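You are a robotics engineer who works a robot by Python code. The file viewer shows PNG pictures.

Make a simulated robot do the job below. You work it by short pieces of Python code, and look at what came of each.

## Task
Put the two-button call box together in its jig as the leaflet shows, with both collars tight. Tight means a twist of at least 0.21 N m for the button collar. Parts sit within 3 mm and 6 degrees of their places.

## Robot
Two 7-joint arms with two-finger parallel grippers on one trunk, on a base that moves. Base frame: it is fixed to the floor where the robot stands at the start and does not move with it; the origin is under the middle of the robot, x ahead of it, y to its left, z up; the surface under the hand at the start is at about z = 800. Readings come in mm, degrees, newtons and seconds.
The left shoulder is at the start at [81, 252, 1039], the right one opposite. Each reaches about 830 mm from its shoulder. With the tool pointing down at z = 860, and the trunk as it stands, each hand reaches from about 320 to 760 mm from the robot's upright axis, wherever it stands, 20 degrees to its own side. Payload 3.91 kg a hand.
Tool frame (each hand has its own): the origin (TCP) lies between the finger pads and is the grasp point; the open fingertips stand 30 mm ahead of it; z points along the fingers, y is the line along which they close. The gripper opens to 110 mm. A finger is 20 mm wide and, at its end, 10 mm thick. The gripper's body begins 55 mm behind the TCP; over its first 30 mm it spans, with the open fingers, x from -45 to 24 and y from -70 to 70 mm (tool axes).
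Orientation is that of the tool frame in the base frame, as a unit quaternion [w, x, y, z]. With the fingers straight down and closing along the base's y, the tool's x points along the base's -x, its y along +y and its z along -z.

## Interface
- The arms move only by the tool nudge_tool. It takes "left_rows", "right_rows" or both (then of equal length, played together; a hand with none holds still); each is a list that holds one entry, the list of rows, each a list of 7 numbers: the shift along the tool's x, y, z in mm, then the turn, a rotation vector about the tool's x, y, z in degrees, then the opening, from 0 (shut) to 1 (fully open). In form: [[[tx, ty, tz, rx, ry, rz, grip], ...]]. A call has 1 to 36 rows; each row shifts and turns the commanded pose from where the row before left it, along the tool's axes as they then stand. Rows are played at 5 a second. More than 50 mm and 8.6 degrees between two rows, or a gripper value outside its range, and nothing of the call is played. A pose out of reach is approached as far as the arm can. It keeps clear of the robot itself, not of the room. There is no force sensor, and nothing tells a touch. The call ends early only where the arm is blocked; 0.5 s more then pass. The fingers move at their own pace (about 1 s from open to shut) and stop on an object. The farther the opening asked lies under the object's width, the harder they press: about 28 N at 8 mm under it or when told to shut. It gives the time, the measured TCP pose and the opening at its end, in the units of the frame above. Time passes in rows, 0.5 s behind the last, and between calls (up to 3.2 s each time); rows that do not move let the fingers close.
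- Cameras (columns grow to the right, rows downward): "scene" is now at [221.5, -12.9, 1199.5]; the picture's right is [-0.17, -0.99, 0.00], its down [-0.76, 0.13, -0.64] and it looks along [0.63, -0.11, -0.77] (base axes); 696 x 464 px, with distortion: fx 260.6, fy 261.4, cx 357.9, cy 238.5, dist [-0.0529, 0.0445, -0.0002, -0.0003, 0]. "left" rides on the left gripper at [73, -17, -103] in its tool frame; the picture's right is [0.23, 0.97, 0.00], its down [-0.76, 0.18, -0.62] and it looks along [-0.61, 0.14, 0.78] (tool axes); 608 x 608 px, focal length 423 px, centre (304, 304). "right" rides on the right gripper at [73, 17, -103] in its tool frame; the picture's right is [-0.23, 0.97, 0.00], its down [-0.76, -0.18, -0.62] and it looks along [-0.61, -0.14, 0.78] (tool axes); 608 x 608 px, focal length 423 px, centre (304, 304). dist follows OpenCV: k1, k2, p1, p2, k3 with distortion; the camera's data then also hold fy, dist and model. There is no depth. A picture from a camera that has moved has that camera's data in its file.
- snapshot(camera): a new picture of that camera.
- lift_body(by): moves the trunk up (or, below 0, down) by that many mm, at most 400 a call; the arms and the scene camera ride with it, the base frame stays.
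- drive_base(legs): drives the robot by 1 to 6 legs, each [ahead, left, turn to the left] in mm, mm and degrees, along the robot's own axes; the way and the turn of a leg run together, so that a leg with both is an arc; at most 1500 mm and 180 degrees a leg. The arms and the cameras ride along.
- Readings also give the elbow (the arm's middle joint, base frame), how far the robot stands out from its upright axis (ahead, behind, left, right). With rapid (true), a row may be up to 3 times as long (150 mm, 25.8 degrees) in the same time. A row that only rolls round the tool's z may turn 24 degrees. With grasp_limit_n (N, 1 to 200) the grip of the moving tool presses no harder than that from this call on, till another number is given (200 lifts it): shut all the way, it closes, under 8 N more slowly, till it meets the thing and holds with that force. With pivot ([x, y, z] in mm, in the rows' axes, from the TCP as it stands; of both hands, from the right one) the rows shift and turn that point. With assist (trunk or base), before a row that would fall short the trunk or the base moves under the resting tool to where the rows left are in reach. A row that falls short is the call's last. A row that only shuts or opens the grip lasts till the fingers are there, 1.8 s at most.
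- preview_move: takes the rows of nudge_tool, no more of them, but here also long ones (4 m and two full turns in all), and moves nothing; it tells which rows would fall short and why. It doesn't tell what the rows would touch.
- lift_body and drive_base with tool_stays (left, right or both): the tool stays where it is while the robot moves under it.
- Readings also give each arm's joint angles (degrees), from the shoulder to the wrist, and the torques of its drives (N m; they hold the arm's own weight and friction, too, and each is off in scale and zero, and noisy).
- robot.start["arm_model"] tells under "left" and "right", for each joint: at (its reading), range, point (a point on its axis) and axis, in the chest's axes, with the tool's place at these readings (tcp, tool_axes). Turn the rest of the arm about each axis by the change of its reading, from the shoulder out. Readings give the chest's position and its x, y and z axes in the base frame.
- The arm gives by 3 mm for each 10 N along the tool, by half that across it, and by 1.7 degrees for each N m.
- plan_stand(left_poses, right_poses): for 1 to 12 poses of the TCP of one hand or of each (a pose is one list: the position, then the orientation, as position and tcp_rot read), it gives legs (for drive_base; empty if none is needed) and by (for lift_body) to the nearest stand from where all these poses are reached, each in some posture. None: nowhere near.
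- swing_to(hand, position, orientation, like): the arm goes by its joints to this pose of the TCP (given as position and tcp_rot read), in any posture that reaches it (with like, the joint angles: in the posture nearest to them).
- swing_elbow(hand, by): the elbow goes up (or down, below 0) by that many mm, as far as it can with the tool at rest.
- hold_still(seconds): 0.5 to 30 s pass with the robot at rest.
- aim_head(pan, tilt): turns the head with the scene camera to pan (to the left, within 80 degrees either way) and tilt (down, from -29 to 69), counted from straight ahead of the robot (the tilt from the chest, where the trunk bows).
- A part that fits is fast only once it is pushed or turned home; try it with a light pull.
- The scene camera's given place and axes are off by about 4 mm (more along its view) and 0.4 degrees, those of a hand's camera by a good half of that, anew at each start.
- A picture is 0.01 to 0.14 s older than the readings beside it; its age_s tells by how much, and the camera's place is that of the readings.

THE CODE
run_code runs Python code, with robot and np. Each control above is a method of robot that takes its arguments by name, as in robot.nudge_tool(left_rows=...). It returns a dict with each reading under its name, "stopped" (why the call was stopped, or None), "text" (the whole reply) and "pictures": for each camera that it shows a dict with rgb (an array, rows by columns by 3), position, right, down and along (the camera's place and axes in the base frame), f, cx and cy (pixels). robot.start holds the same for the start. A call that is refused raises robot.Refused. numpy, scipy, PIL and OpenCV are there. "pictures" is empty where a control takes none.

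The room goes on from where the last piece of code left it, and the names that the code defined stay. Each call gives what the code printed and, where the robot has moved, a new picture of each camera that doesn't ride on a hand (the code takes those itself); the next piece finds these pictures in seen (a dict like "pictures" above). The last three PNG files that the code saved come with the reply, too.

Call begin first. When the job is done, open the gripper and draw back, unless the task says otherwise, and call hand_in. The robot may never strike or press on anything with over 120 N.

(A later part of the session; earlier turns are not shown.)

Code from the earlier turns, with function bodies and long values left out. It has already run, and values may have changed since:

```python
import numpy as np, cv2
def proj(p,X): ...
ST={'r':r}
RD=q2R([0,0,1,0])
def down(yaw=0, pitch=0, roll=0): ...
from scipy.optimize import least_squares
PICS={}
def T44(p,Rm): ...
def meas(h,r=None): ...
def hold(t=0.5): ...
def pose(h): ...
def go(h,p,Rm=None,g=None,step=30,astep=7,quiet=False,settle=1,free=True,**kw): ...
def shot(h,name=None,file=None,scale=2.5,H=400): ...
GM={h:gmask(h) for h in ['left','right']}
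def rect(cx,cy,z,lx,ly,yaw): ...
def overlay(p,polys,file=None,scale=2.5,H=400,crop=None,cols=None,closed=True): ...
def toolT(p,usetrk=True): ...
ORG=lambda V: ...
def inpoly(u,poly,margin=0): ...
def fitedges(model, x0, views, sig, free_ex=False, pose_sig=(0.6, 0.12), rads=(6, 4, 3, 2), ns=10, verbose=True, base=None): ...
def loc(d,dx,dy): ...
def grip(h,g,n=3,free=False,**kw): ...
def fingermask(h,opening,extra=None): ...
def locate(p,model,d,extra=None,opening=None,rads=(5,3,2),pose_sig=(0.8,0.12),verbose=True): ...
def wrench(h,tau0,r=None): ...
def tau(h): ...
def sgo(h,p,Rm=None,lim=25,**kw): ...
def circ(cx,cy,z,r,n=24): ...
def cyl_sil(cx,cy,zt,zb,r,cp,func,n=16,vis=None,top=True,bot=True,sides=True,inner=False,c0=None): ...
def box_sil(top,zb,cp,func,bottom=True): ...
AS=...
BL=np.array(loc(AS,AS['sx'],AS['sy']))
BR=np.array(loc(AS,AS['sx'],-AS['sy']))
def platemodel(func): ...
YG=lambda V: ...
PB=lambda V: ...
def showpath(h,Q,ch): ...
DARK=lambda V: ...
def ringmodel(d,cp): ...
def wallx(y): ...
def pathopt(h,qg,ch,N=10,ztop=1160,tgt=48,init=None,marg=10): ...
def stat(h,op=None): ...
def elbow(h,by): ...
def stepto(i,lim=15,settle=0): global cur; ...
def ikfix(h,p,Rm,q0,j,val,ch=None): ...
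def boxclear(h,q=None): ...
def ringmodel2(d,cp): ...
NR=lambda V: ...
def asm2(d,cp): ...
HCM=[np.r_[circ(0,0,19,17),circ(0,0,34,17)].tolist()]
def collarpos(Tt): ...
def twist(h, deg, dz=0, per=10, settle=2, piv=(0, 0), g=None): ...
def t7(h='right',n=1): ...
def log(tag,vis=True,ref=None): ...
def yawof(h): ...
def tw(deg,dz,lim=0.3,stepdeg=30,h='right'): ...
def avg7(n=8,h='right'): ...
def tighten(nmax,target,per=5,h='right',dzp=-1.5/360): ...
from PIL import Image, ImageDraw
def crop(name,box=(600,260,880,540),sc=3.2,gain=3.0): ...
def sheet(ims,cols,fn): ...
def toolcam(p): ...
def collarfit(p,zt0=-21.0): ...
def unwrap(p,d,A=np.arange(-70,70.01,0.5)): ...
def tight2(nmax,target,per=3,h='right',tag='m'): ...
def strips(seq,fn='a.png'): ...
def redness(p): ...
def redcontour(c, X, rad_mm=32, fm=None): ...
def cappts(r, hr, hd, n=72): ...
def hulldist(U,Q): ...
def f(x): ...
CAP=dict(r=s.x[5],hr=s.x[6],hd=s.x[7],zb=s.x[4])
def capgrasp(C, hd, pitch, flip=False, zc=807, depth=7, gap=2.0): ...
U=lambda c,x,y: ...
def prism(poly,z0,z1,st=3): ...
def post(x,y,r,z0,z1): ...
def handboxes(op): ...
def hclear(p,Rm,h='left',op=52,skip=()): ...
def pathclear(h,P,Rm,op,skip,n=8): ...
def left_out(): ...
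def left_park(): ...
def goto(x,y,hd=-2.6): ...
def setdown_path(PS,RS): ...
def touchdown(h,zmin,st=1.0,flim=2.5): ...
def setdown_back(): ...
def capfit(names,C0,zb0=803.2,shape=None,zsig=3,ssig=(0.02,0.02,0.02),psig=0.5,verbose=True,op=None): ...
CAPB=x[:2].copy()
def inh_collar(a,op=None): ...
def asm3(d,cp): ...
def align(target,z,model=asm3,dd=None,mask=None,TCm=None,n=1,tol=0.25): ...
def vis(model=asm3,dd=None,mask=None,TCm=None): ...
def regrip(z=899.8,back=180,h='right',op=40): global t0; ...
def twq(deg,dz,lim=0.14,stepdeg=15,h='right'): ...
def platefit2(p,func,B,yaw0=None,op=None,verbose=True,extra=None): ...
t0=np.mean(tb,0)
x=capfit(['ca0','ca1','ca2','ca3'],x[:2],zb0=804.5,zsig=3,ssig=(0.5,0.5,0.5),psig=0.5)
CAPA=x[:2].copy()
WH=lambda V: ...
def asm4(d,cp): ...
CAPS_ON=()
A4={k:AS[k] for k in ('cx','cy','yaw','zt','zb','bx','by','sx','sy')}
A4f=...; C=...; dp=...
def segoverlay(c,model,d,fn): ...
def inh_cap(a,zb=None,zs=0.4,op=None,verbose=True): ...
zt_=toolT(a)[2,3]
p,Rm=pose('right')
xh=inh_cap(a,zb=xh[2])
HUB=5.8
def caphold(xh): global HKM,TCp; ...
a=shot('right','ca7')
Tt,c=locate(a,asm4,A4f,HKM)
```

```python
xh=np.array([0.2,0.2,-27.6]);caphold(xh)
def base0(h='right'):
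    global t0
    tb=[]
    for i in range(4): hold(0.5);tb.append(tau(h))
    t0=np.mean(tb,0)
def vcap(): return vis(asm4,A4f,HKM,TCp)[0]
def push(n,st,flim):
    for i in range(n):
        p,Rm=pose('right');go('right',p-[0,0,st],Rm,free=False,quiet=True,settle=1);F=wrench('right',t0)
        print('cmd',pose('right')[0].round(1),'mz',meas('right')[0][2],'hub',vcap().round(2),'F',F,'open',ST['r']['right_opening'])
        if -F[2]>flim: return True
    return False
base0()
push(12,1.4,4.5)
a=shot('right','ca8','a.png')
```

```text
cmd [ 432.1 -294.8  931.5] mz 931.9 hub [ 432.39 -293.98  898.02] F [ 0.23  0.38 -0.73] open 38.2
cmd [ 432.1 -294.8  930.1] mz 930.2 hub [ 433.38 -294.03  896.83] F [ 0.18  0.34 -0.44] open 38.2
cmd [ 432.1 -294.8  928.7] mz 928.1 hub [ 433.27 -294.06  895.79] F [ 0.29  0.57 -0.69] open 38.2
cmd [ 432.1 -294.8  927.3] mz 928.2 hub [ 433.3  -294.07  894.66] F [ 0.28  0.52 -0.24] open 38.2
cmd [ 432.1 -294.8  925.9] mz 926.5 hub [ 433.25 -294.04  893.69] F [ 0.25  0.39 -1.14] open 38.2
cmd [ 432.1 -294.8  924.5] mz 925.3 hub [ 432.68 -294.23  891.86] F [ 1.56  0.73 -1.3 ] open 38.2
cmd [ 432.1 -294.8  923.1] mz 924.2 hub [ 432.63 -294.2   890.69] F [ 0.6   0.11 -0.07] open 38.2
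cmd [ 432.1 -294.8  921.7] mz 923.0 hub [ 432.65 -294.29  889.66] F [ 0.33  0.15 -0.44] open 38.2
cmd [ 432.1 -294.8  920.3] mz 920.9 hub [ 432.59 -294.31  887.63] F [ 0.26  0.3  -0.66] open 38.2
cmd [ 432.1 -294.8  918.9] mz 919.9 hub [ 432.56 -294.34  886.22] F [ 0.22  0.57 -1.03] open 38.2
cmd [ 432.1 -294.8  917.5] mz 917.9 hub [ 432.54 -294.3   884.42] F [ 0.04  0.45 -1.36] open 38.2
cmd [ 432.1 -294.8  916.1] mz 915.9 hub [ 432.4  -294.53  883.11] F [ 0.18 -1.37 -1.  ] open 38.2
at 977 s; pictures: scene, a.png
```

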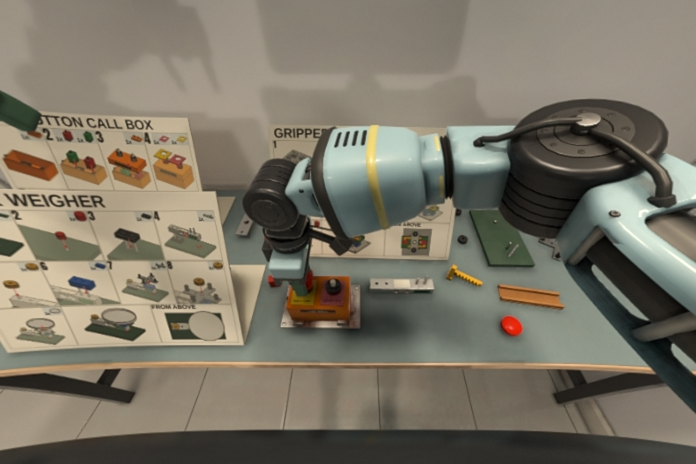

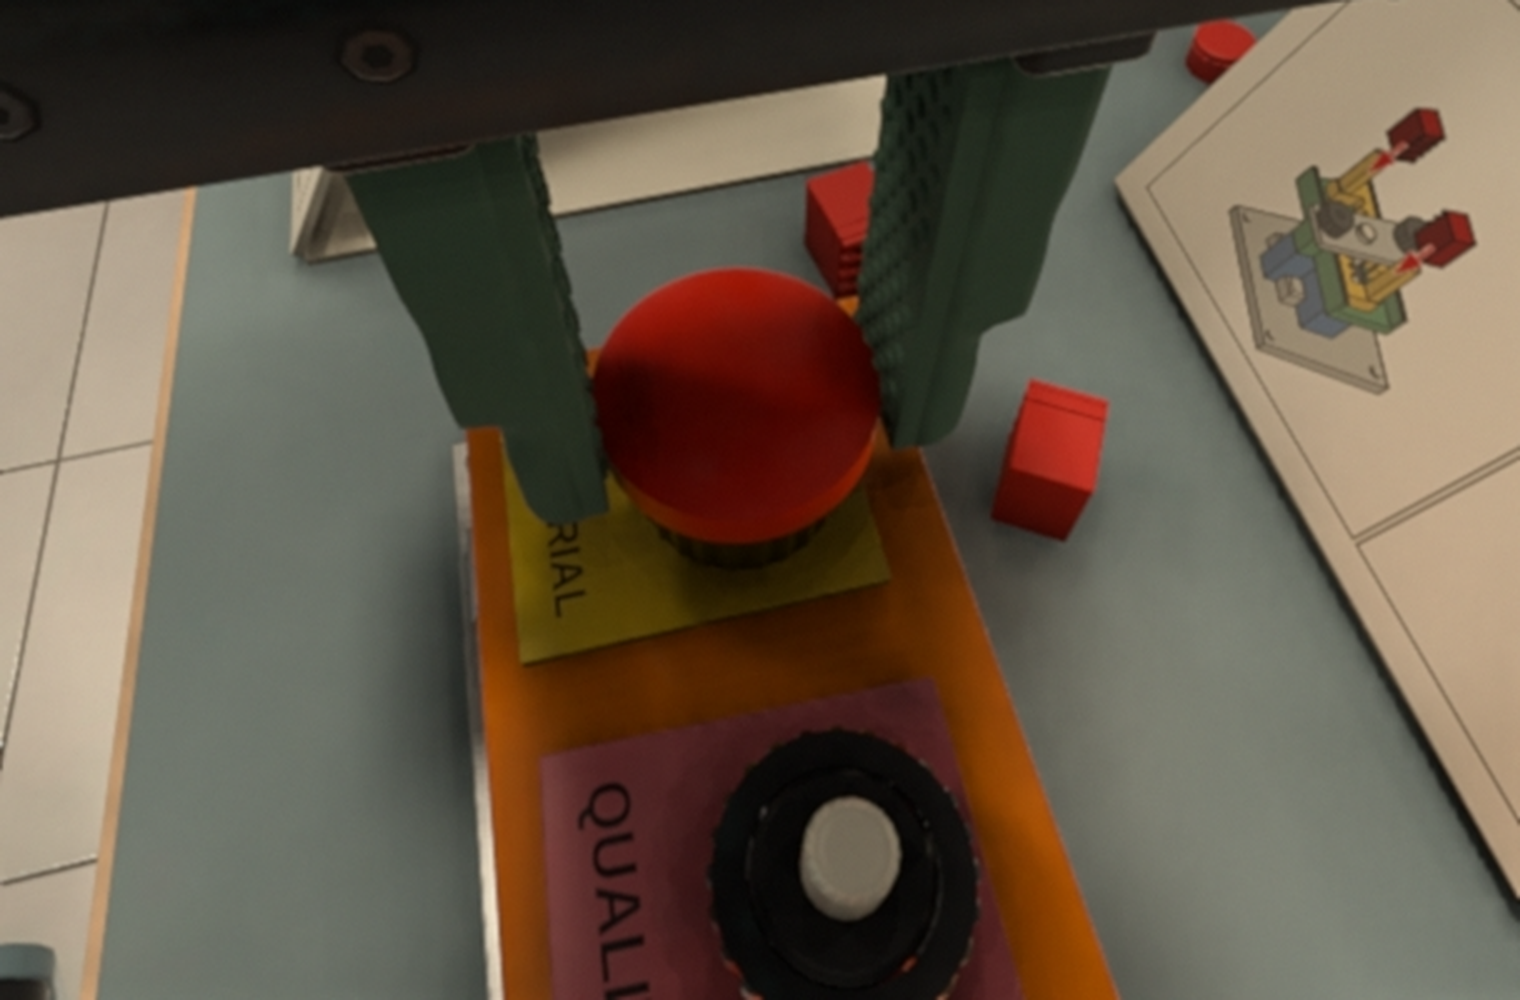

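```python
push(10,1.0,19)
a=shot('right','ca9','a.png')
```

```text
cmd [ 432.1 -294.8  915.1] mz 915.8 hub [ 432.39 -294.51  883.01] F [-0.02 -0.44 -2.54] open 38.2
cmd [ 432.1 -294.8  914.1] mz 915.8 hub [ 432.38 -294.49  882.96] F [ 0.15  0.17 -5.53] open 38.2
cmd [ 432.1 -294.8  913.1] mz 915.8 hub [ 432.39 -294.48  882.92] F [ 0.21  0.44 -7.26] open 38.2
cmd [ 432.1 -294.8  912.1] mz 915.7 hub [ 432.39 -294.45  882.89] F [ 0.4   0.57 -7.05] open 38.2
cmd [ 432.1 -294.8  911.1] mz 915.7 hub [ 432.33 -294.44  882.72] F [-1.78  0.47 -9.15] open 38.2
cmd [ 432.1 -294.8  910.1] mz 915.7 hub [ 432.33 -294.14  882.64] F [  0.03   0.53 -10.62] open 38.2
cmd [ 432.1 -294.8  909.1] mz 915.6 hub [ 432.36 -294.09  882.47] F [  0.68   1.86 -15.6 ] open 38.2
cmd [ 432.1 -294.8  908.1] mz 915.5 hub [ 432.37 -294.09  882.45] F [  0.77   0.12 -17.76] open 38.7
cmd [ 432.1 -294.8  907.1] mz 915.7 hub [ 432.39 -294.02  881.82] F [  1.06   1.9  -17.85] open 38.0
cmd [ 432.1 -294.8  906.1] mz 913.6 hub [ 432.35 -293.9   880.71] F [  1.04   2.25 -17.86] open 37.9
at 982 s; pictures: scene, a.png
```

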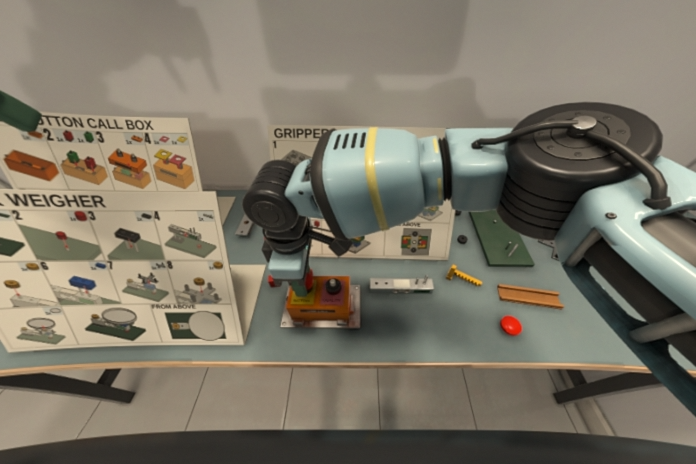

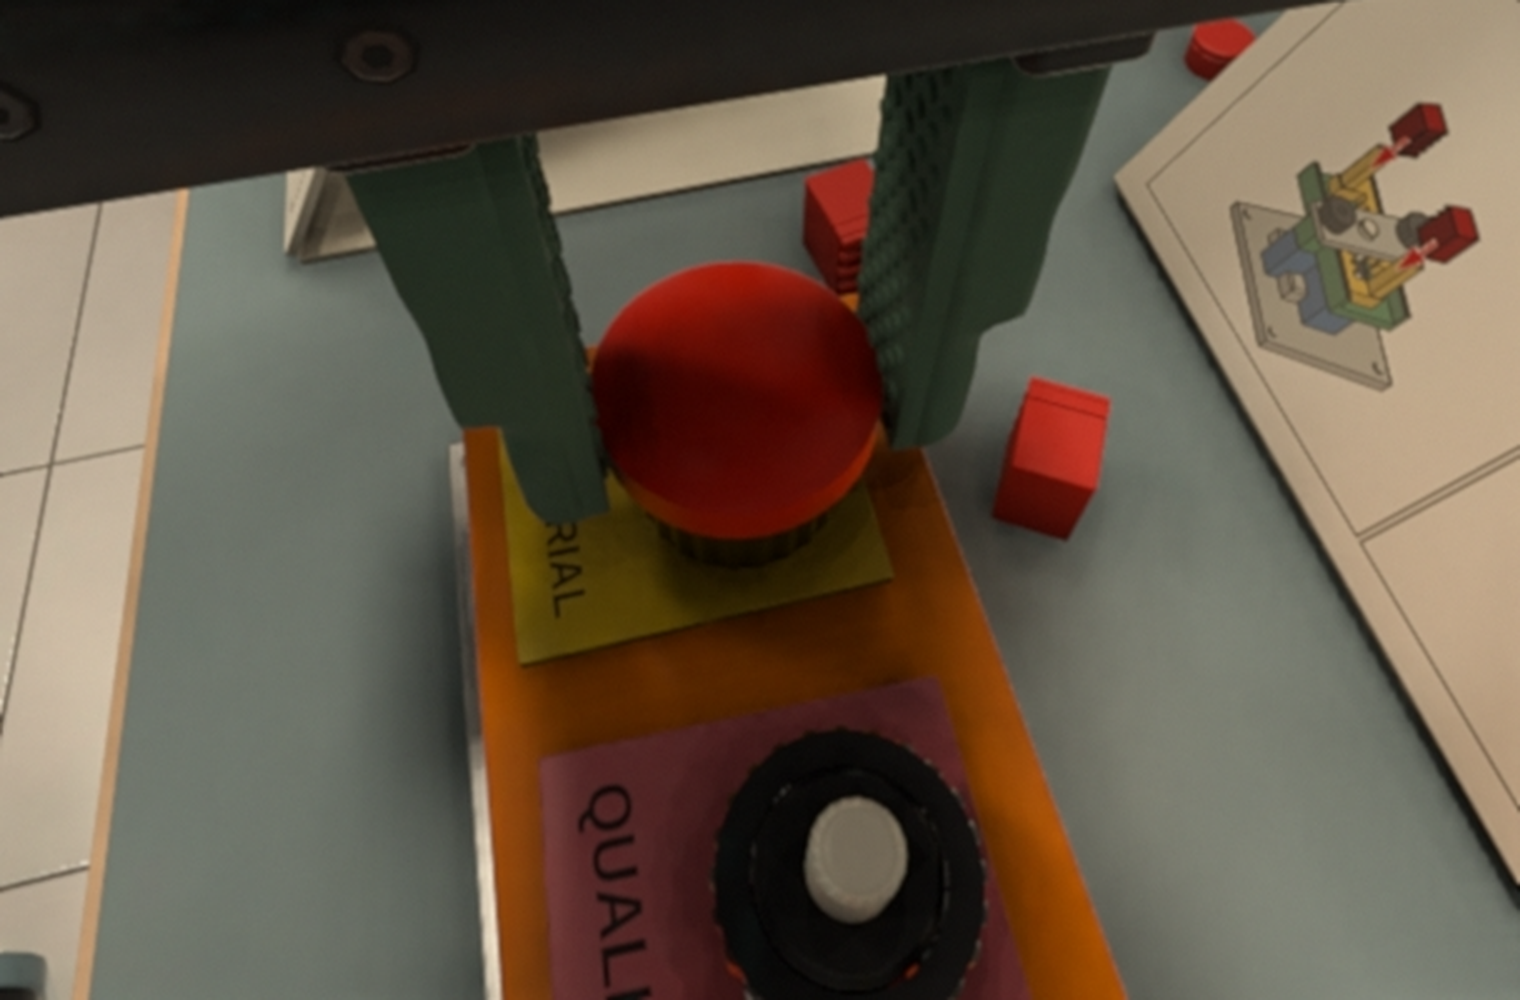

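```python
p,Rm=pose('right')
go('right',[p[0],p[1],913.3],Rm,free=False,step=2.5,settle=2);print(wrench('right',t0),vcap())
b0=shot('right','pl0')
for z in (915,916.5,918):
    go('right',[p[0],p[1],z],Rm,free=False,quiet=True,settle=2);print(z,'mz',meas('right')[0][2],wrench('right',t0),vcap())
b1=shot('right','pl1')
ims=[Image.fromarray(q['rgb'][:400]).rotate(180).resize((912,600),Image.LANCZOS) for q in (b0,b1)];sheet(ims,2,'a.png')
```

```text
t=983.0 right cmd=[ 432.1  -294.81  913.3 ] [86.99  0.01  0.  ] dev=[1.5  0.11 0.2 ] [0.24 0.07 0.25] open=38.0 q=[120, -6, -106, 80, 98, -75, -5] tau=[16.78, 2.06, 6.41, -0.82, -0.07, -0.56, -0.02]
[-0.47 -2.7  -2.74] [ 432.27 -293.92  880.71]
915 mz 914.8 [-0.47 -1.31  2.37] [ 432.29 -293.99  881.05]
916.5 mz 915.8 [-0.19 -0.39  2.4 ] [ 432.23 -294.02  881.15]
918 mz 918.4 [-0.77 -0.2   1.95] [ 432.21 -294.05  881.27]
at 985 s; pictures: scene, a.png
```

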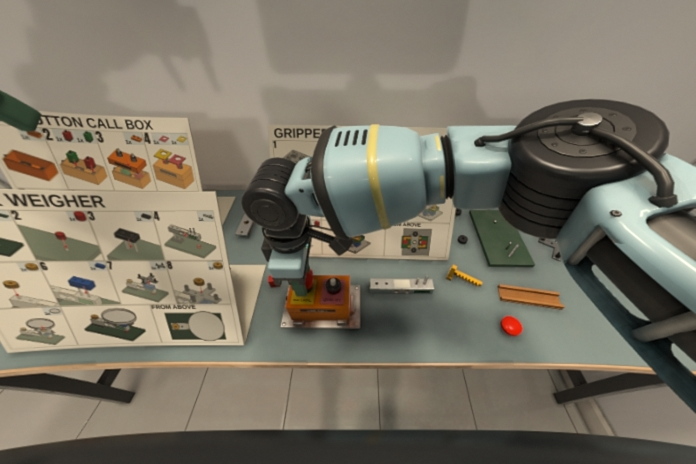

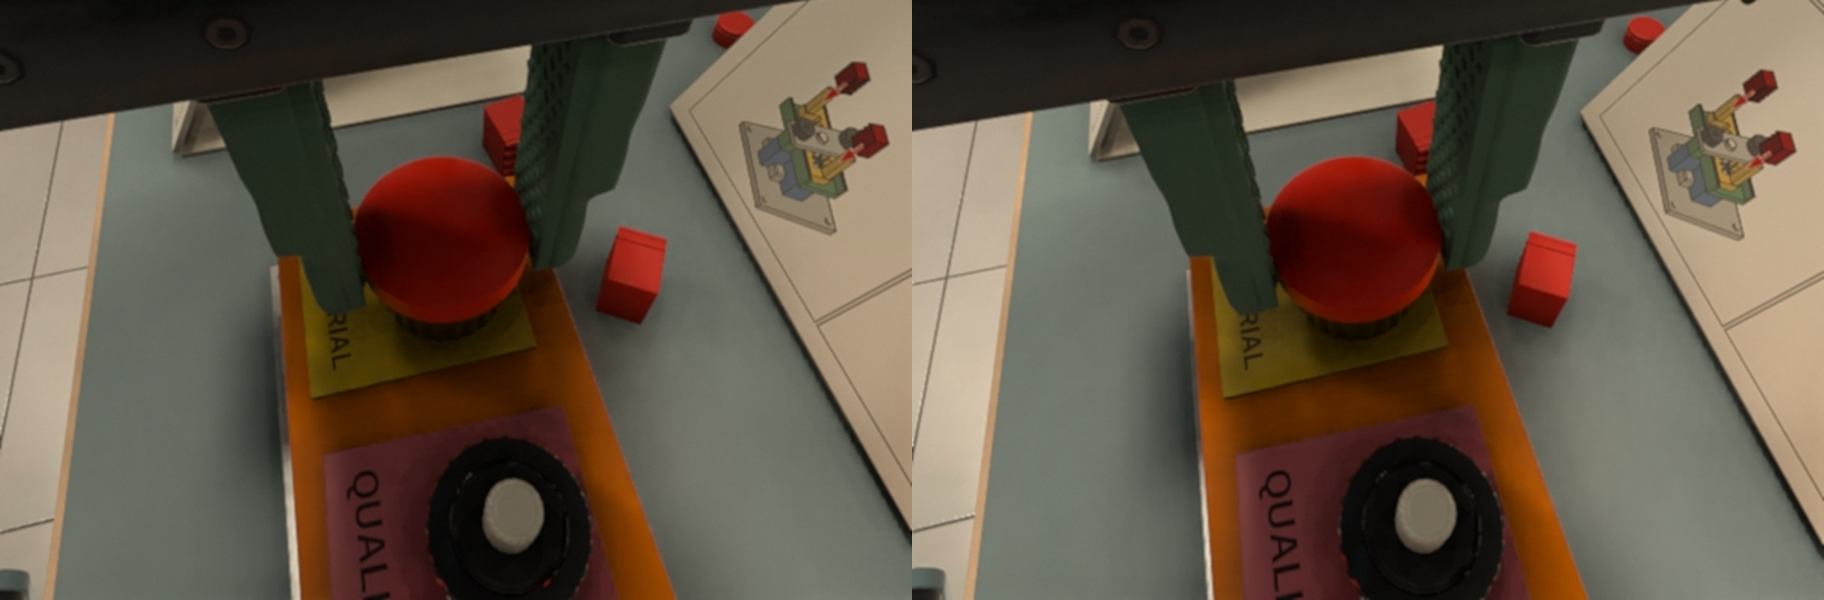

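```python
for z in (916,914.5,913):
    go('right',[p[0],p[1]+0.4,z],Rm,free=False,quiet=True,settle=2);print(z,'mz',meas('right')[0][2],wrench('right',t0),vcap())
grip('right',52/110,n=4)
p,Rm=pose('right');go('right',p+[0,0,40],Rm,step=10,settle=2)
CAPS_ON=(1,)
a=shot('right','cap1on','a.png')
Tt,c=locate(a,asm4,A4f)
```

```text
916 mz 915.8 [-0.38 -0.06  2.24] [ 432.25 -294.03  881.18]
914.5 mz 914.7 [-0.33 -0.21  2.03] [ 432.28 -293.99  880.99]
913 mz 914.2 [-0.2  -0.7  -0.16] [ 432.27 -293.98  880.81]
t=988.4 right cmd=[ 432.1  -294.41  913.  ] [86.99  0.01  0.  ] dev=[ 0.2  -0.09  0.  ] [-0.09  0.08  0.09] open=52.1 q=[120, -6, -106, 80, 98, -75, -5] tau=[18.25, 1.17, 7.71, -0.66, -0.07, 0.01, 0.06]
t=989.7 right cmd=[ 432.07 -294.47  952.98] [87.    0.01  0.01] dev=[-0.47 -1.53 -0.28] [-0.09  0.08  0.09] open=52.1 q=[123, -5, -103, 82, 101, -78, -5] tau=[18.36, 1.12, 7.82, -1.48, 0.01, -0.09, -0.01]
n [85] med|e| 0.4 dummy=0.00±1.00
tool by vision [ 431.55 -295.51  952.92] [87.12 -0.04  0.07] minus cmd [-0.52 -1.04 -0.06]
at 990 s; pictures: scene, a.png
```

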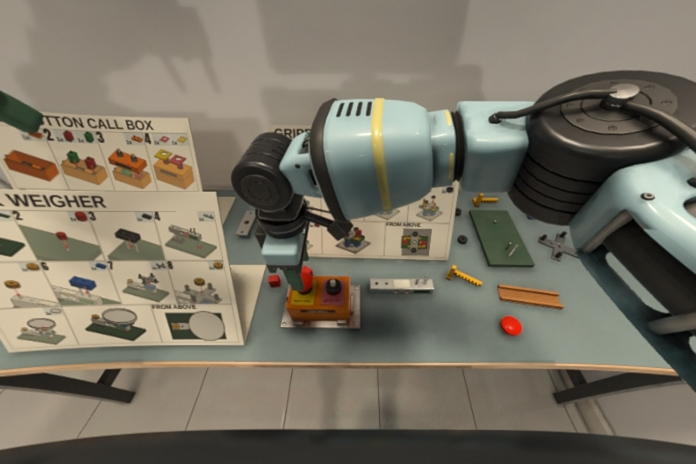

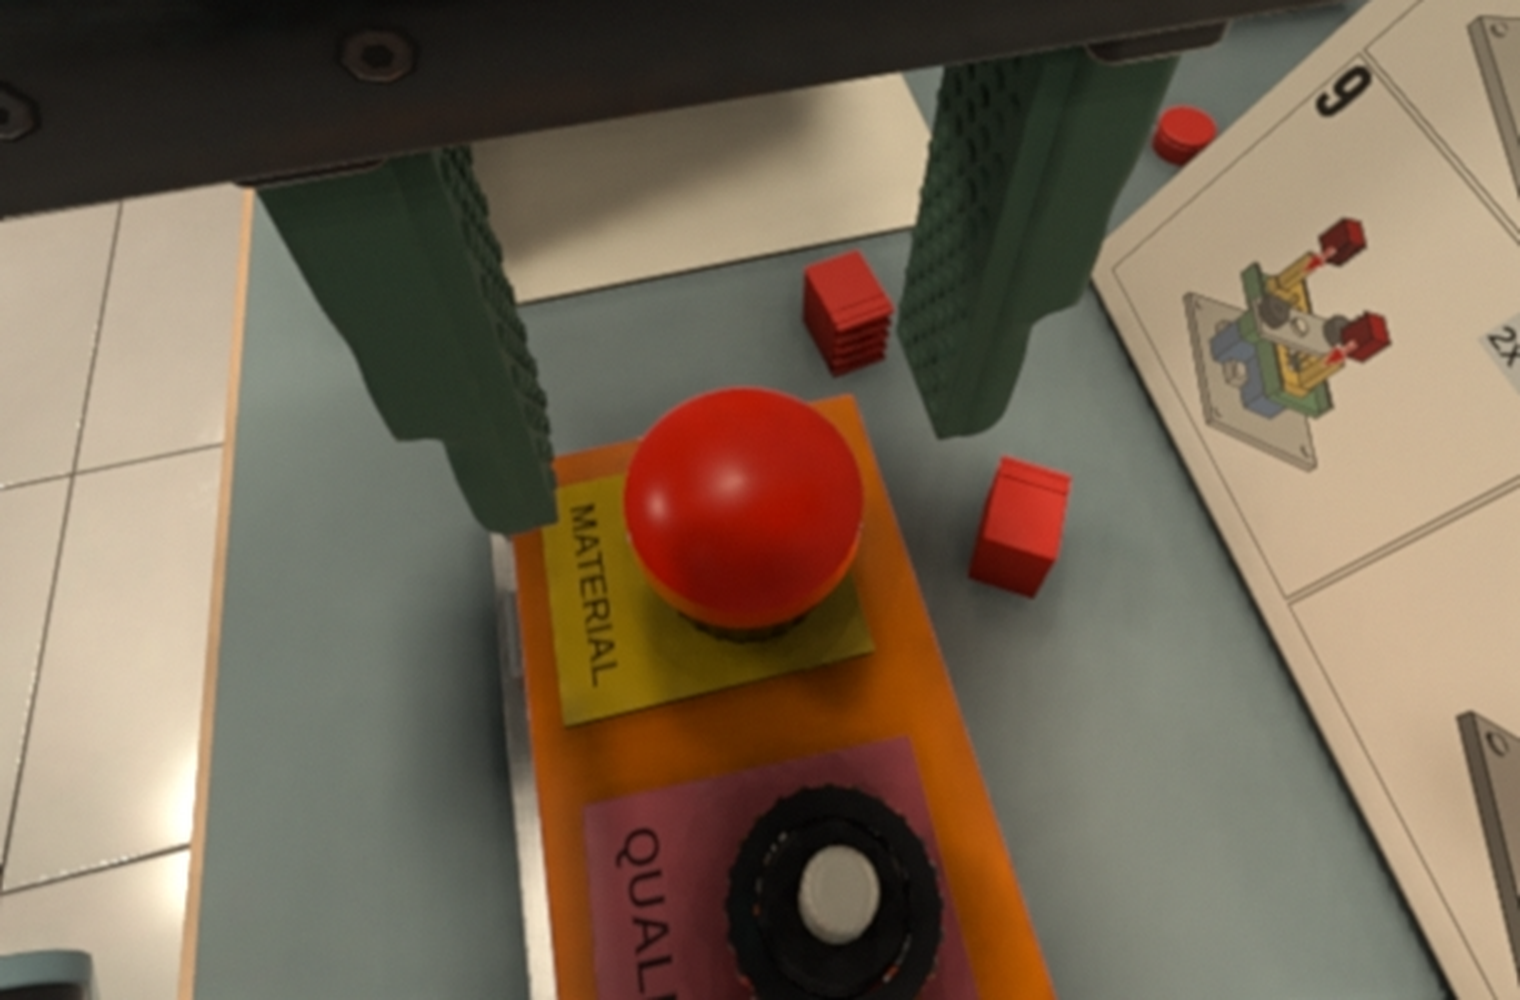

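```python
def presscap(B,yaw=87,fmax=27):
    grip('right',0.0,n=5)
    go('right',[B[0],B[1],940],down(yaw),step=6,settle=2)
    base0()
    def tz():
        a=shot('right');Tt,c=locate(a,asm4,A4f,None,verbose=False);return Tt[:3,3]
    d=np.r_[B,0]-tz();d[2]=0;p,Rm=pose('right');go('right',p+d,Rm,free=False,quiet=True,settle=2)
    for i in range(24):
        p,Rm=pose('right');go('right',p-[0,0,1.3],Rm,free=False,quiet=True,settle=1);F=wrench('right',t0)
        print('cmd',pose('right')[0].round(1),'mz',meas('right')[0][2],'tool',tz().round(2),'F',F)
        if -F[2]>fmax: break
    b=shot('right','press')
    for i in range(3):
        p,Rm=pose('right');go('right',p+[0,0,3.2],Rm,free=False,quiet=True,settle=1);print('back',pose('right')[0][2].round(1),'tool',tz().round(2),'F',wrench('right',t0))
    p,Rm=pose('right');go('right',[p[0],p[1],955],Rm,step=8,settle=1)
presscap(BL)
```

```text
t=992.3 right cmd=[ 432.07 -294.47  952.98] [87.    0.01  0.01] dev=[-0.47 -1.53 -0.08] [-0.09  0.08  0.09] open=0.1 q=[123, -5, -103, 82, 101, -78, -5] tau=[17.92, 1.63, 7.97, -1.03, -0.07, -0.02, 0.03]
t=993.4 right cmd=[ 432.22 -293.74  940.04] [87.  0.  0.] dev=[ 0.38 -0.26  0.76] [-0.08  0.08  0.08] open=0.1 q=[122, -5, -104, 81, 100, -77, -5] tau=[17.84, 1.04, 7.88, -1.11, -0.11, 0.02, 0.07]
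cmd [ 431.9 -293.6  938.7] mz 938.8 tool [ 432.58 -293.83  938.36] F [ 0.13  0.38 -0.42]
cmd [ 431.9 -293.6  937.4] mz 937.3 tool [ 432.52 -292.71  937.29] F [ 0.35  0.37 -1.13]
cmd [ 431.9 -293.6  936.1] mz 936.7 tool [ 432.62 -293.24  935.92] F [ 0.38  0.29 -0.03]
cmd [ 431.9 -293.6  934.8] mz 934.6 tool [ 432.75 -293.29  934.85] F [-0.23  0.16  0.11]
cmd [ 431.9 -293.6  933.5] mz 933.3 tool [ 431.74 -293.18  933.85] F [-0.25 -0.02 -0.19]
cmd [ 431.9 -293.6  932.2] mz 931.4 tool [ 431.83 -293.25  932.31] F [ 0.14  0.45 -0.83]
cmd [ 431.9 -293.6  930.9] mz 931.8 tool [ 431.9  -293.24  931.3 ] F [-0.04  0.06 -0.58]
cmd [ 431.9 -293.6  929.6] mz 931.4 tool [ 431.86 -293.22  930.87] F [ 0.04  0.2  -1.85]
cmd [ 431.9 -293.6  928.3] mz 931.3 tool [ 431.93 -293.19  930.69] F [ 1.46  0.43 -4.24]
cmd [ 431.9 -293.6  927. ] mz 930.1 tool [ 431.96 -293.19  930.6 ] F [ 1.91  0.84 -6.09]
cmd [ 431.9 -293.6  925.7] mz 930.1 tool [ 431.92 -293.16  930.52] F [ 2.07  1.36 -9.11]
cmd [ 431.9 -293.6  924.4] mz 930.1 tool [ 431.91 -293.18  930.44] F [  1.94   0.28 -13.37]
cmd [ 431.9 -293.6  923.1] mz 930.0 tool [ 431.93 -293.15  930.33] F [  2.24   1.86 -15.51]
cmd [ 431.9 -293.6  921.8] mz 929.9 tool [ 431.87 -293.09  930.24] F [  0.83   2.55 -19.15]
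cmd [ 431.9 -293.6  920.5] mz 929.9 tool [ 431.85 -293.12  930.15] F [  0.53   1.24 -21.59]
cmd [ 431.9 -293.6  919.2] mz 929.8 tool [ 431.87 -293.18  930.09] F [ -0.84   1.04 -23.79]
cmd [ 431.9 -293.6  917.9] mz 929.8 tool [ 431.88 -293.17  930.02] F [  0.18   0.9  -25.59]
cmd [ 431.9 -293.6  916.6] mz 929.8 tool [ 431.9  -293.16  929.95] F [  0.52   1.27 -27.8 ]
back 919.8 tool [ 431.93 -293.17  930.15] F [  1.45   0.23 -20.27]
back 923.0 tool [ 431.97 -293.12  930.38] F [  2.06   1.99 -14.61]
back 926.2 tool [ 431.99 -293.17  930.5 ] F [  2.27   0.56 -11.04]
t=1008.3 right cmd=[ 431.97 -293.64  955.06] [86.99  0.01  0.  ] dev=[ 1.33 -0.86  1.24] [-0.09  0.08  0.09] open=0.1 q=[123, -5, -103, 81, 101, -78, -5] tau=[18.13, 1.05, 8.2, -1.42, 0.01, -0.07, 0.01]
at 1008 s; pictures: scene
```

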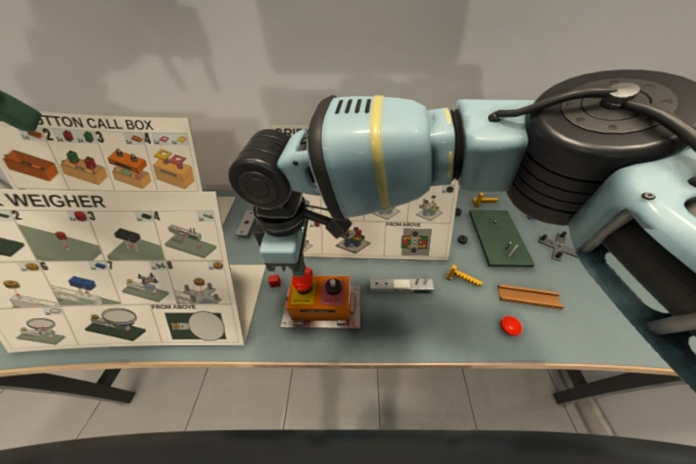

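```python
sgo('right',[400,-480,965],down(87),g=56/110)
sgo('right',[362,-700,950],down(87))
sgo('right',[360.2,-713.2,880],down(87),settle=2)
a=shot('right','cb_0');x=capfit([a],CAPB+[0.5,-1.3],zb0=805.9,zsig=0.4)
go('right',[*x[:2],850],down(87),step=12,settle=2)
a=shot('right','cb_1');x=capfit(['cb_0','cb_1'],x[:2],zb0=805.9,zsig=0.4)
go('right',[*x[:2],834],down(87),step=8,settle=3)
a=shot('right','cb_2','a.png');xo=inh_cap(a);stat('right');
```

```text
t=1010.4 right cmd=[ 400.   -480.03  965.06] [87.01 -0.   -0.01] dev=[-0.1  -0.87  1.54] [-0.   -0.16  0.24] open=55.8 q=[130, 27, -107, 114, 98, -76, -5] tau=[16.49, 0.12, 7.71, -1.01, -0.05, -0.08, -0.02]
   min clear ('cw', 113, 'body') now ('gl', 157, 'finger')
t=1012.6 right cmd=[ 361.96 -699.96  949.96] [87.  0. -0.] dev=[-0.86  1.16 -0.56] [-0.    0.    0.25] open=55.8 q=[132, 67, -114, 128, 90, -80, -30] tau=[12.15, -2.85, 7.27, -0.04, -0.08, -0.08, 0.1]
   min clear ('gl', 160, 'finger') now ('gl', 190, 'finger')
t=1013.7 right cmd=[ 360.27 -713.17  880.02] [87.01 -0.   -0.  ] dev=[0.73 1.07 0.38] [0.   0.   0.24] open=55.8 q=[123, 67, -119, 125, 81, -71, -31] tau=[12.59, -0.76, 7.33, 1.19, -0.1, -0.08, 0.07]
   min clear ('table', 137, 'body') now ('table', 137, 'body')
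[132] cap [ 359.67 -712.7   805.65   19.75    6.6     6.9 ] ± [0.5  0.52 0.44 0.02 0.02 0.02] med 0.2
t=1014.8 right cmd=[ 359.63 -712.7   849.95] [87.  0.  0.] dev=[-0.83 -0.6   0.35] [-0.01 -0.16  0.25] open=55.8 q=[119, 65, -120, 123, 77, -68, -30] tau=[12.65, -0.32, 7.13, 1.55, -0.05, -0.02, 0.1]
[132, 149] cap [ 359.88 -713.07  805.43   19.74    6.6     6.9 ] ± [0.4  0.5  0.43 0.02 0.02 0.02] med 0.2
t=1015.9 right cmd=[ 360.02 -713.14  834.08] [87.01  0.   -0.01] dev=[1.08 0.34 0.32] [-0.01 -0.16  0.23] open=55.8 q=[117, 64, -120, 122, 76, -66, -30] tau=[12.83, 0.01, 6.97, 1.74, -0.05, -0.02, 0.05]
160 cap in hand [ -1.14  -0.12 -28.84] prior z -28.42 med 0.16
   elbow [185.8, -929.5, 1155.6] {'cw': (496, 'wrist'), 'cb': (674, 'body'), 'gl': (151, 'body'), 'blue': (1227, 'body'), 'wall': (382, 'body'), 'table': (91, 'body')}
at 1016 s; pictures: scene, a.png
```

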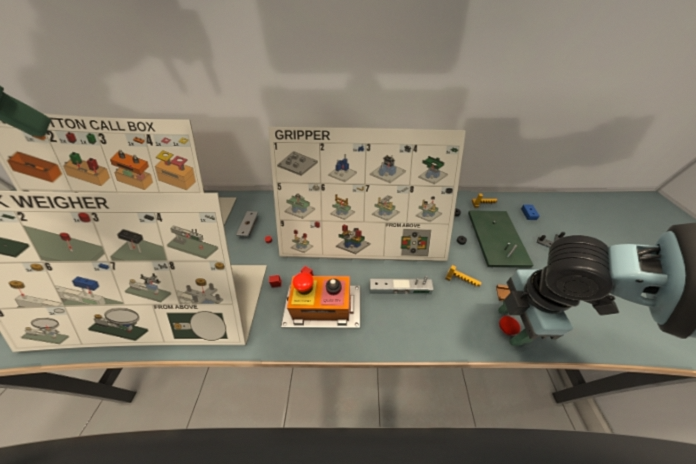

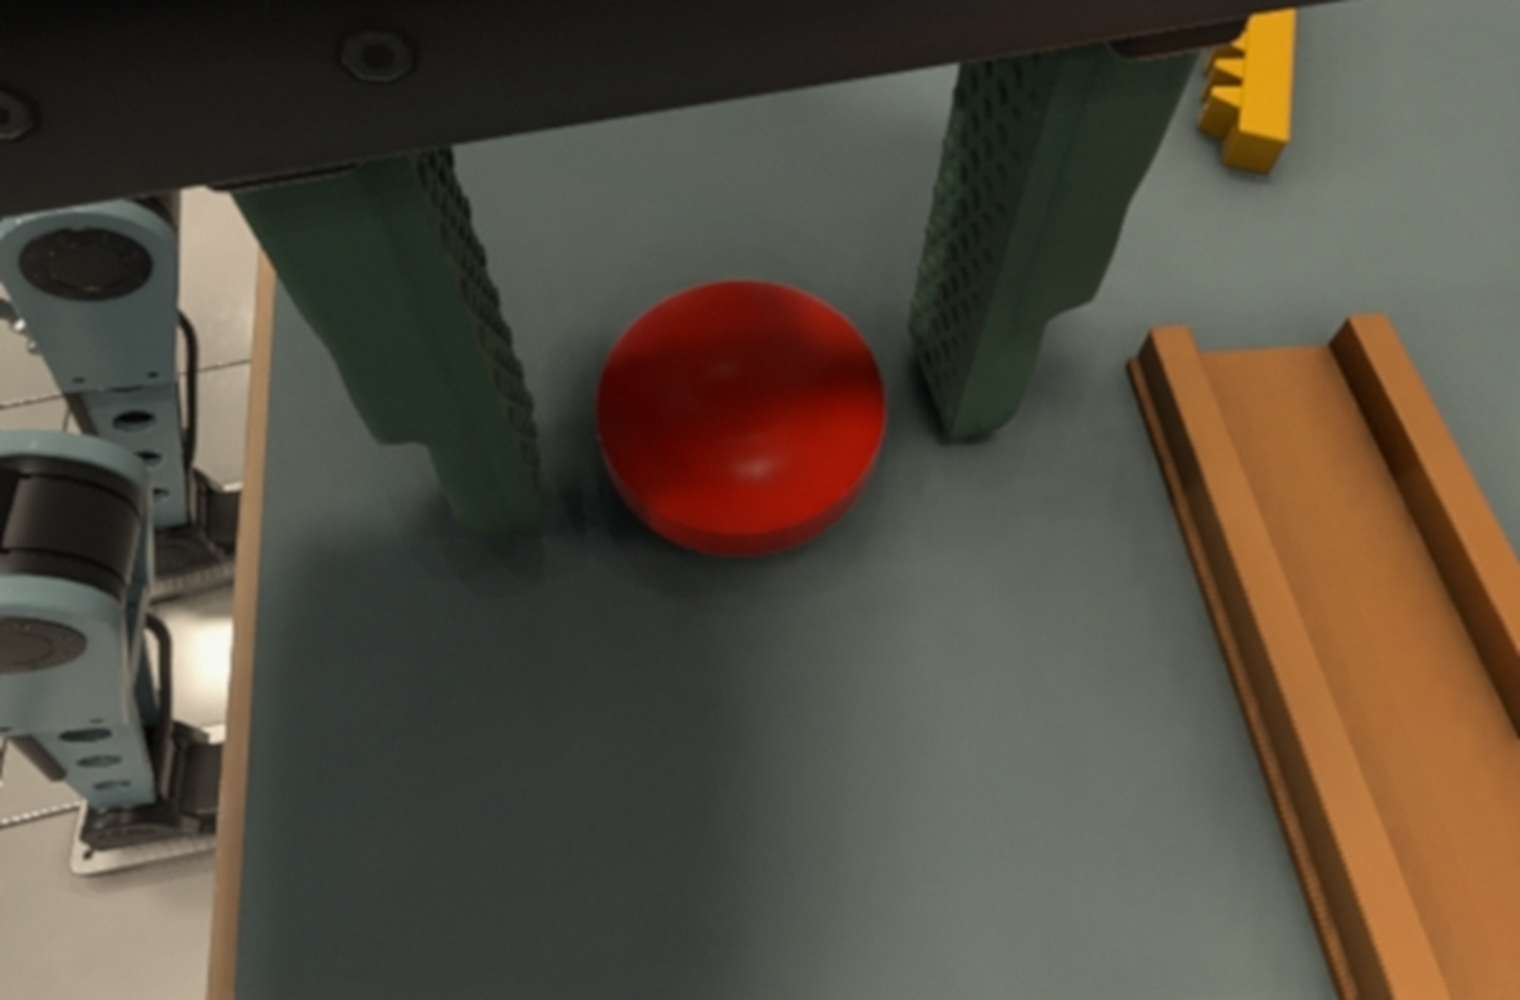

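```python
p,Rm=pose('right');go('right',p+[0,-1.0,-0.5],Rm,free=False,settle=3)
a=shot('right','cb_3');xo=inh_cap(a)
grip('right',0,n=5,grasp_limit_n=24)
a=shot('right','cb_4');x1=inh_cap(a,zb=xo[2],zs=0.05)
p,Rm=pose('right');go('right',p+[0,0,20],Rm,step=7)
sgo('right',[366,-690,955],down(87),settle=2)
a=shot('right','cb_5');x2=inh_cap(a,zb=xo[2],zs=0.05)
print('ref cap A with the same rule',inh_cap(PICS['ca5'],zb=-27.65,zs=0.05,op=38.3),inh_cap(PICS['ca6'],zb=-27.65,zs=0.05,op=38.3))
xh=(x1+x2)/2;caphold(xh);print(xh)
sgo('right',[BR[0],BR[1]-3,958],down(87))
go('right',[*BR,936],down(87),step=8,settle=3)
a=align(BR,899,model=asm4,dd=A4f,mask=HKM,TCm=TCp,n=3,tol=0.35)
a=shot('right','cb_6');Tt,c=locate(a,asm4,A4f,HKM);segoverlay(c,asm4,A4f,'a.png');print((Tt@TCp)[:3,3],BR,loc(A4f,A4f['sx'],-A4f['sy']))
```

```text
t=1016.8 right cmd=[ 360.02 -714.14  833.58] [87.01  0.   -0.01] dev=[0.68 1.24 0.42] [-0.01 -0.16  0.23] open=55.8 q=[117, 65, -120, 121, 76, -66, -30] tau=[12.08, 0.31, 7.08, 1.7, -0.14, -0.01, 0.07]
160 cap in hand [  0.14   0.59 -27.88] prior z -27.62 med 0.18
t=1018.6 right cmd=[ 360.02 -714.14  833.58] [87.01  0.   -0.01] dev=[0.48 1.24 0.32] [-0.    0.01  0.23] open=38.8 q=[117, 65, -120, 121, 76, -66, -30] tau=[12.42, -0.4, 6.89, 1.54, -0.1, -0.03, 0.06]
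93 cap in hand [  0.16   0.39 -27.88] prior z -27.88 med 0.19
t=1019.6 right cmd=[ 359.97 -714.13  853.68] [87.01 -0.   -0.01] dev=[-0.47  1.13  1.32] [-0.   -0.16  0.23] open=38.8 q=[119, 66, -119, 123, 78, -69, -30] tau=[12.68, -0.13, 7.34, 1.77, 0.0, -0.05, 0.04]
t=1020.9 right cmd=[ 366.09 -689.94  954.95] [87.    0.01 -0.01] dev=[-0.49  0.74 -0.75] [-0.01  0.01  0.24] open=38.8 q=[133, 64, -116, 127, 92, -79, -29] tau=[12.97, -2.28, 7.69, -0.06, -0.03, -0.03, 0.02]
   min clear ('table', 131, 'body') now ('gl', 190, 'finger')
94 cap in hand [  0.17   0.19 -27.88] prior z -27.88 med 0.18
91 cap in hand [  0.19   0.18 -27.64] prior z -27.65 med 0.3
94 cap in hand [  0.31   0.18 -27.65] prior z -27.65 med 0.18
ref cap A with the same rule [  0.19   0.18 -27.64] [  0.31   0.18 -27.65]
[  0.17   0.29 -27.88]
t=1024.0 right cmd=[ 429.49 -354.48  957.94] [87.01 -0.01 -0.01] dev=[-0.29  0.38 -0.54] [ 0.   -0.16  0.24] open=38.8 q=[125, 5, -104, 93, 100, -77, -4] tau=[17.87, 1.23, 7.97, -1.24, -0.09, 0.04, 0.01]
   min clear ('cw', 136, 'body') now ('cw', 136, 'body')
t=1025.3 right cmd=[ 429.52 -351.43  935.94] [87.01 -0.01 -0.  ] dev=[ 0.28  2.03 -0.84] [0.01 0.   0.24] open=38.8 q=[123, 4, -105, 92, 98, -75, -4] tau=[18.36, 1.33, 8.13, -0.67, -0.06, -0.01, 0.05]
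part at [ 428.68 -349.73  901.34] err [ 0.83 -1.74 -2.34] tilt [87.21 -0.03  0.01] cmd [ 429.52 -351.43  935.94]
part at [ 429.91 -351.47  898.84] err [-0.39  0.    0.16] tilt [87.2  -0.06 -0.02] cmd [ 430.35 -353.17  933.6 ]
part at [ 430.04 -351.53  898.92] err [-0.52  0.07  0.08] tilt [87.18 -0.06 -0.02] cmd [ 429.96 -353.16  933.76]
n [35] med|e| 0.25 dummy=0.00±1.00
tool by vision [ 429.35 -352.78  933.8 ] [87.2  -0.04 -0.04] minus cmd [-0.09  0.32 -0.04]
[ 429.09 -352.62  900.12] [ 429.52 -351.46] (np.float64(429.5032221379673), np.float64(-351.5217321936099))
at 1028 s; pictures: scene, a.png
```

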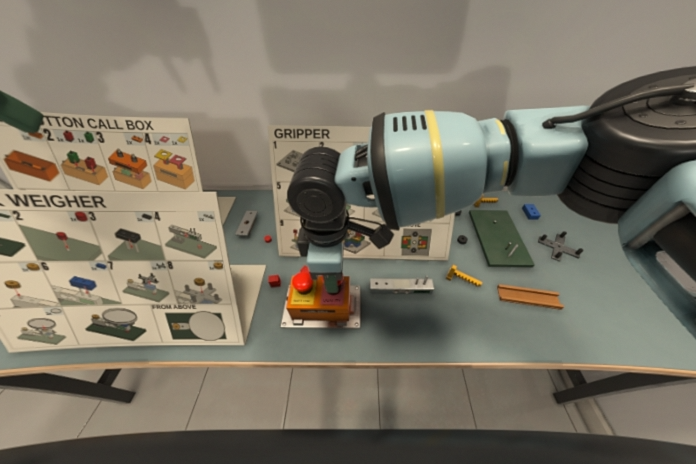

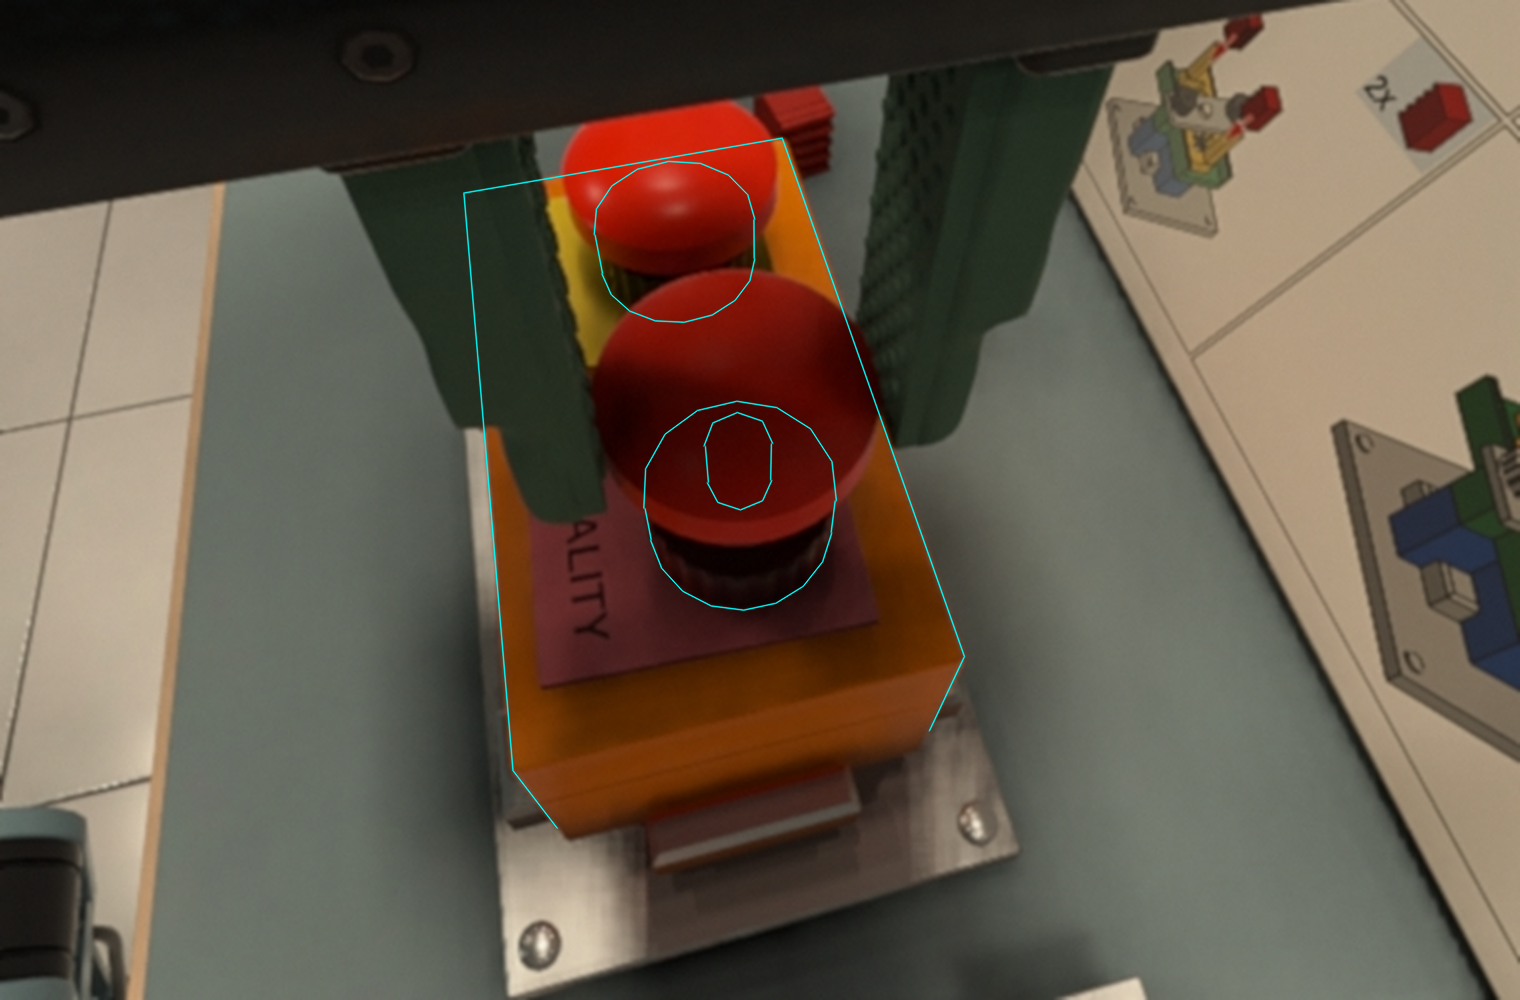

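```python
def asm5(d,cp):
    S=asm4(d,cp);X,Y=loc(d,d['sx'],-d['sy'])
    col=np.r_[circ(X,Y,d['zt']+1.7,16),circ(X,Y,d['zt']+14.5,16),circ(X,Y,d['zt']+29,5.6)]
    if -1 in CAPS_ON: col=np.r_[col,circ(X,Y,d['zt']+23,20.5),circ(X,Y,d['zt']+32,20.5)]
    vis_=lambda c,P:~inpoly(P,cv2.convexHull(proj(c,col).astype(np.float32))[:,0],-4)
    pd=dict(cx=d['px'],cy=d['py'],yaw=d['pyaw'],zt=d['zt']+1.75,th=1.6,lx=d['plx'],ly=d['ply'],hx=8.5,rh=11.3)
    S+=[(A,B,f,I,vis_) for A,B,f,I,_ in platemodel(PB)(pd,cp)[:4]]
    return S
A5={**A4f,'px':421.3,'py':-350.6,'pyaw':-5.2,'plx':54.8,'ply':44.0}
CAPS_ON=();GM['right']=fingermask('right',70)
sig={k:1e-3 for k in A4f};sig.update(px=1,py=1,pyaw=1,plx=0.3,ply=0.3)
A5f,C,_,dp,M=fitedges(asm5,A5,[PICS['both'],PICS['both90']],sig,pose_sig=(2,0.3),rads=(5,3,2),ns=14)
CAPS_ON=(1,)
a=shot('right','cb_7');Tt,c=locate(a,asm5,A5f,HKM);print((Tt@TCp)[:3,3])
a=align(BR,899,model=asm5,dd=A5f,mask=HKM,TCm=TCp,n=3,tol=0.45)
a=shot('right','cb_7');Tt,c=locate(a,asm5,A5f,HKM);print((Tt@TCp)[:3,3]);segoverlay(c,asm5,A5f,'a.png')
```

```text
n [187, 180] med|e| 0.25 px=421.41±0.08 py=-350.18±0.08 pyaw=-4.86±0.21 plx=54.92±0.13 ply=43.82±0.12
n [62] med|e| 0.25 dummy=0.00±1.00
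tool by vision [ 429.44 -352.98  933.48] [87.26 -0.02 -0.03] minus cmd [ 0.01  0.11 -0.36]
[ 429.18 -352.82  899.8 ]
part at [ 429.18 -352.82  899.78] err [ 0.34  1.35 -0.78] tilt [87.26 -0.02 -0.03] cmd [ 429.44 -353.1   933.84]
part at [ 429.24 -351.13  898.52] err [ 0.28 -0.33  0.48] tilt [87.25 -0.05 -0.01] cmd [ 429.78 -351.75  933.06]
part at [ 429.27 -351.13  899.54] err [ 0.24 -0.33 -0.54] tilt [87.24 -0.01 -0.  ] cmd [ 430.06 -352.08  933.54]
n [65] med|e| 0.26 dummy=0.00±1.00
tool by vision [ 430.45 -352.37  933.12] [87.27 -0.01 -0.04] minus cmd [0.15 0.03 0.11]
[ 430.19 -352.2   899.44]
at 1031 s; pictures: scene, a.png
```

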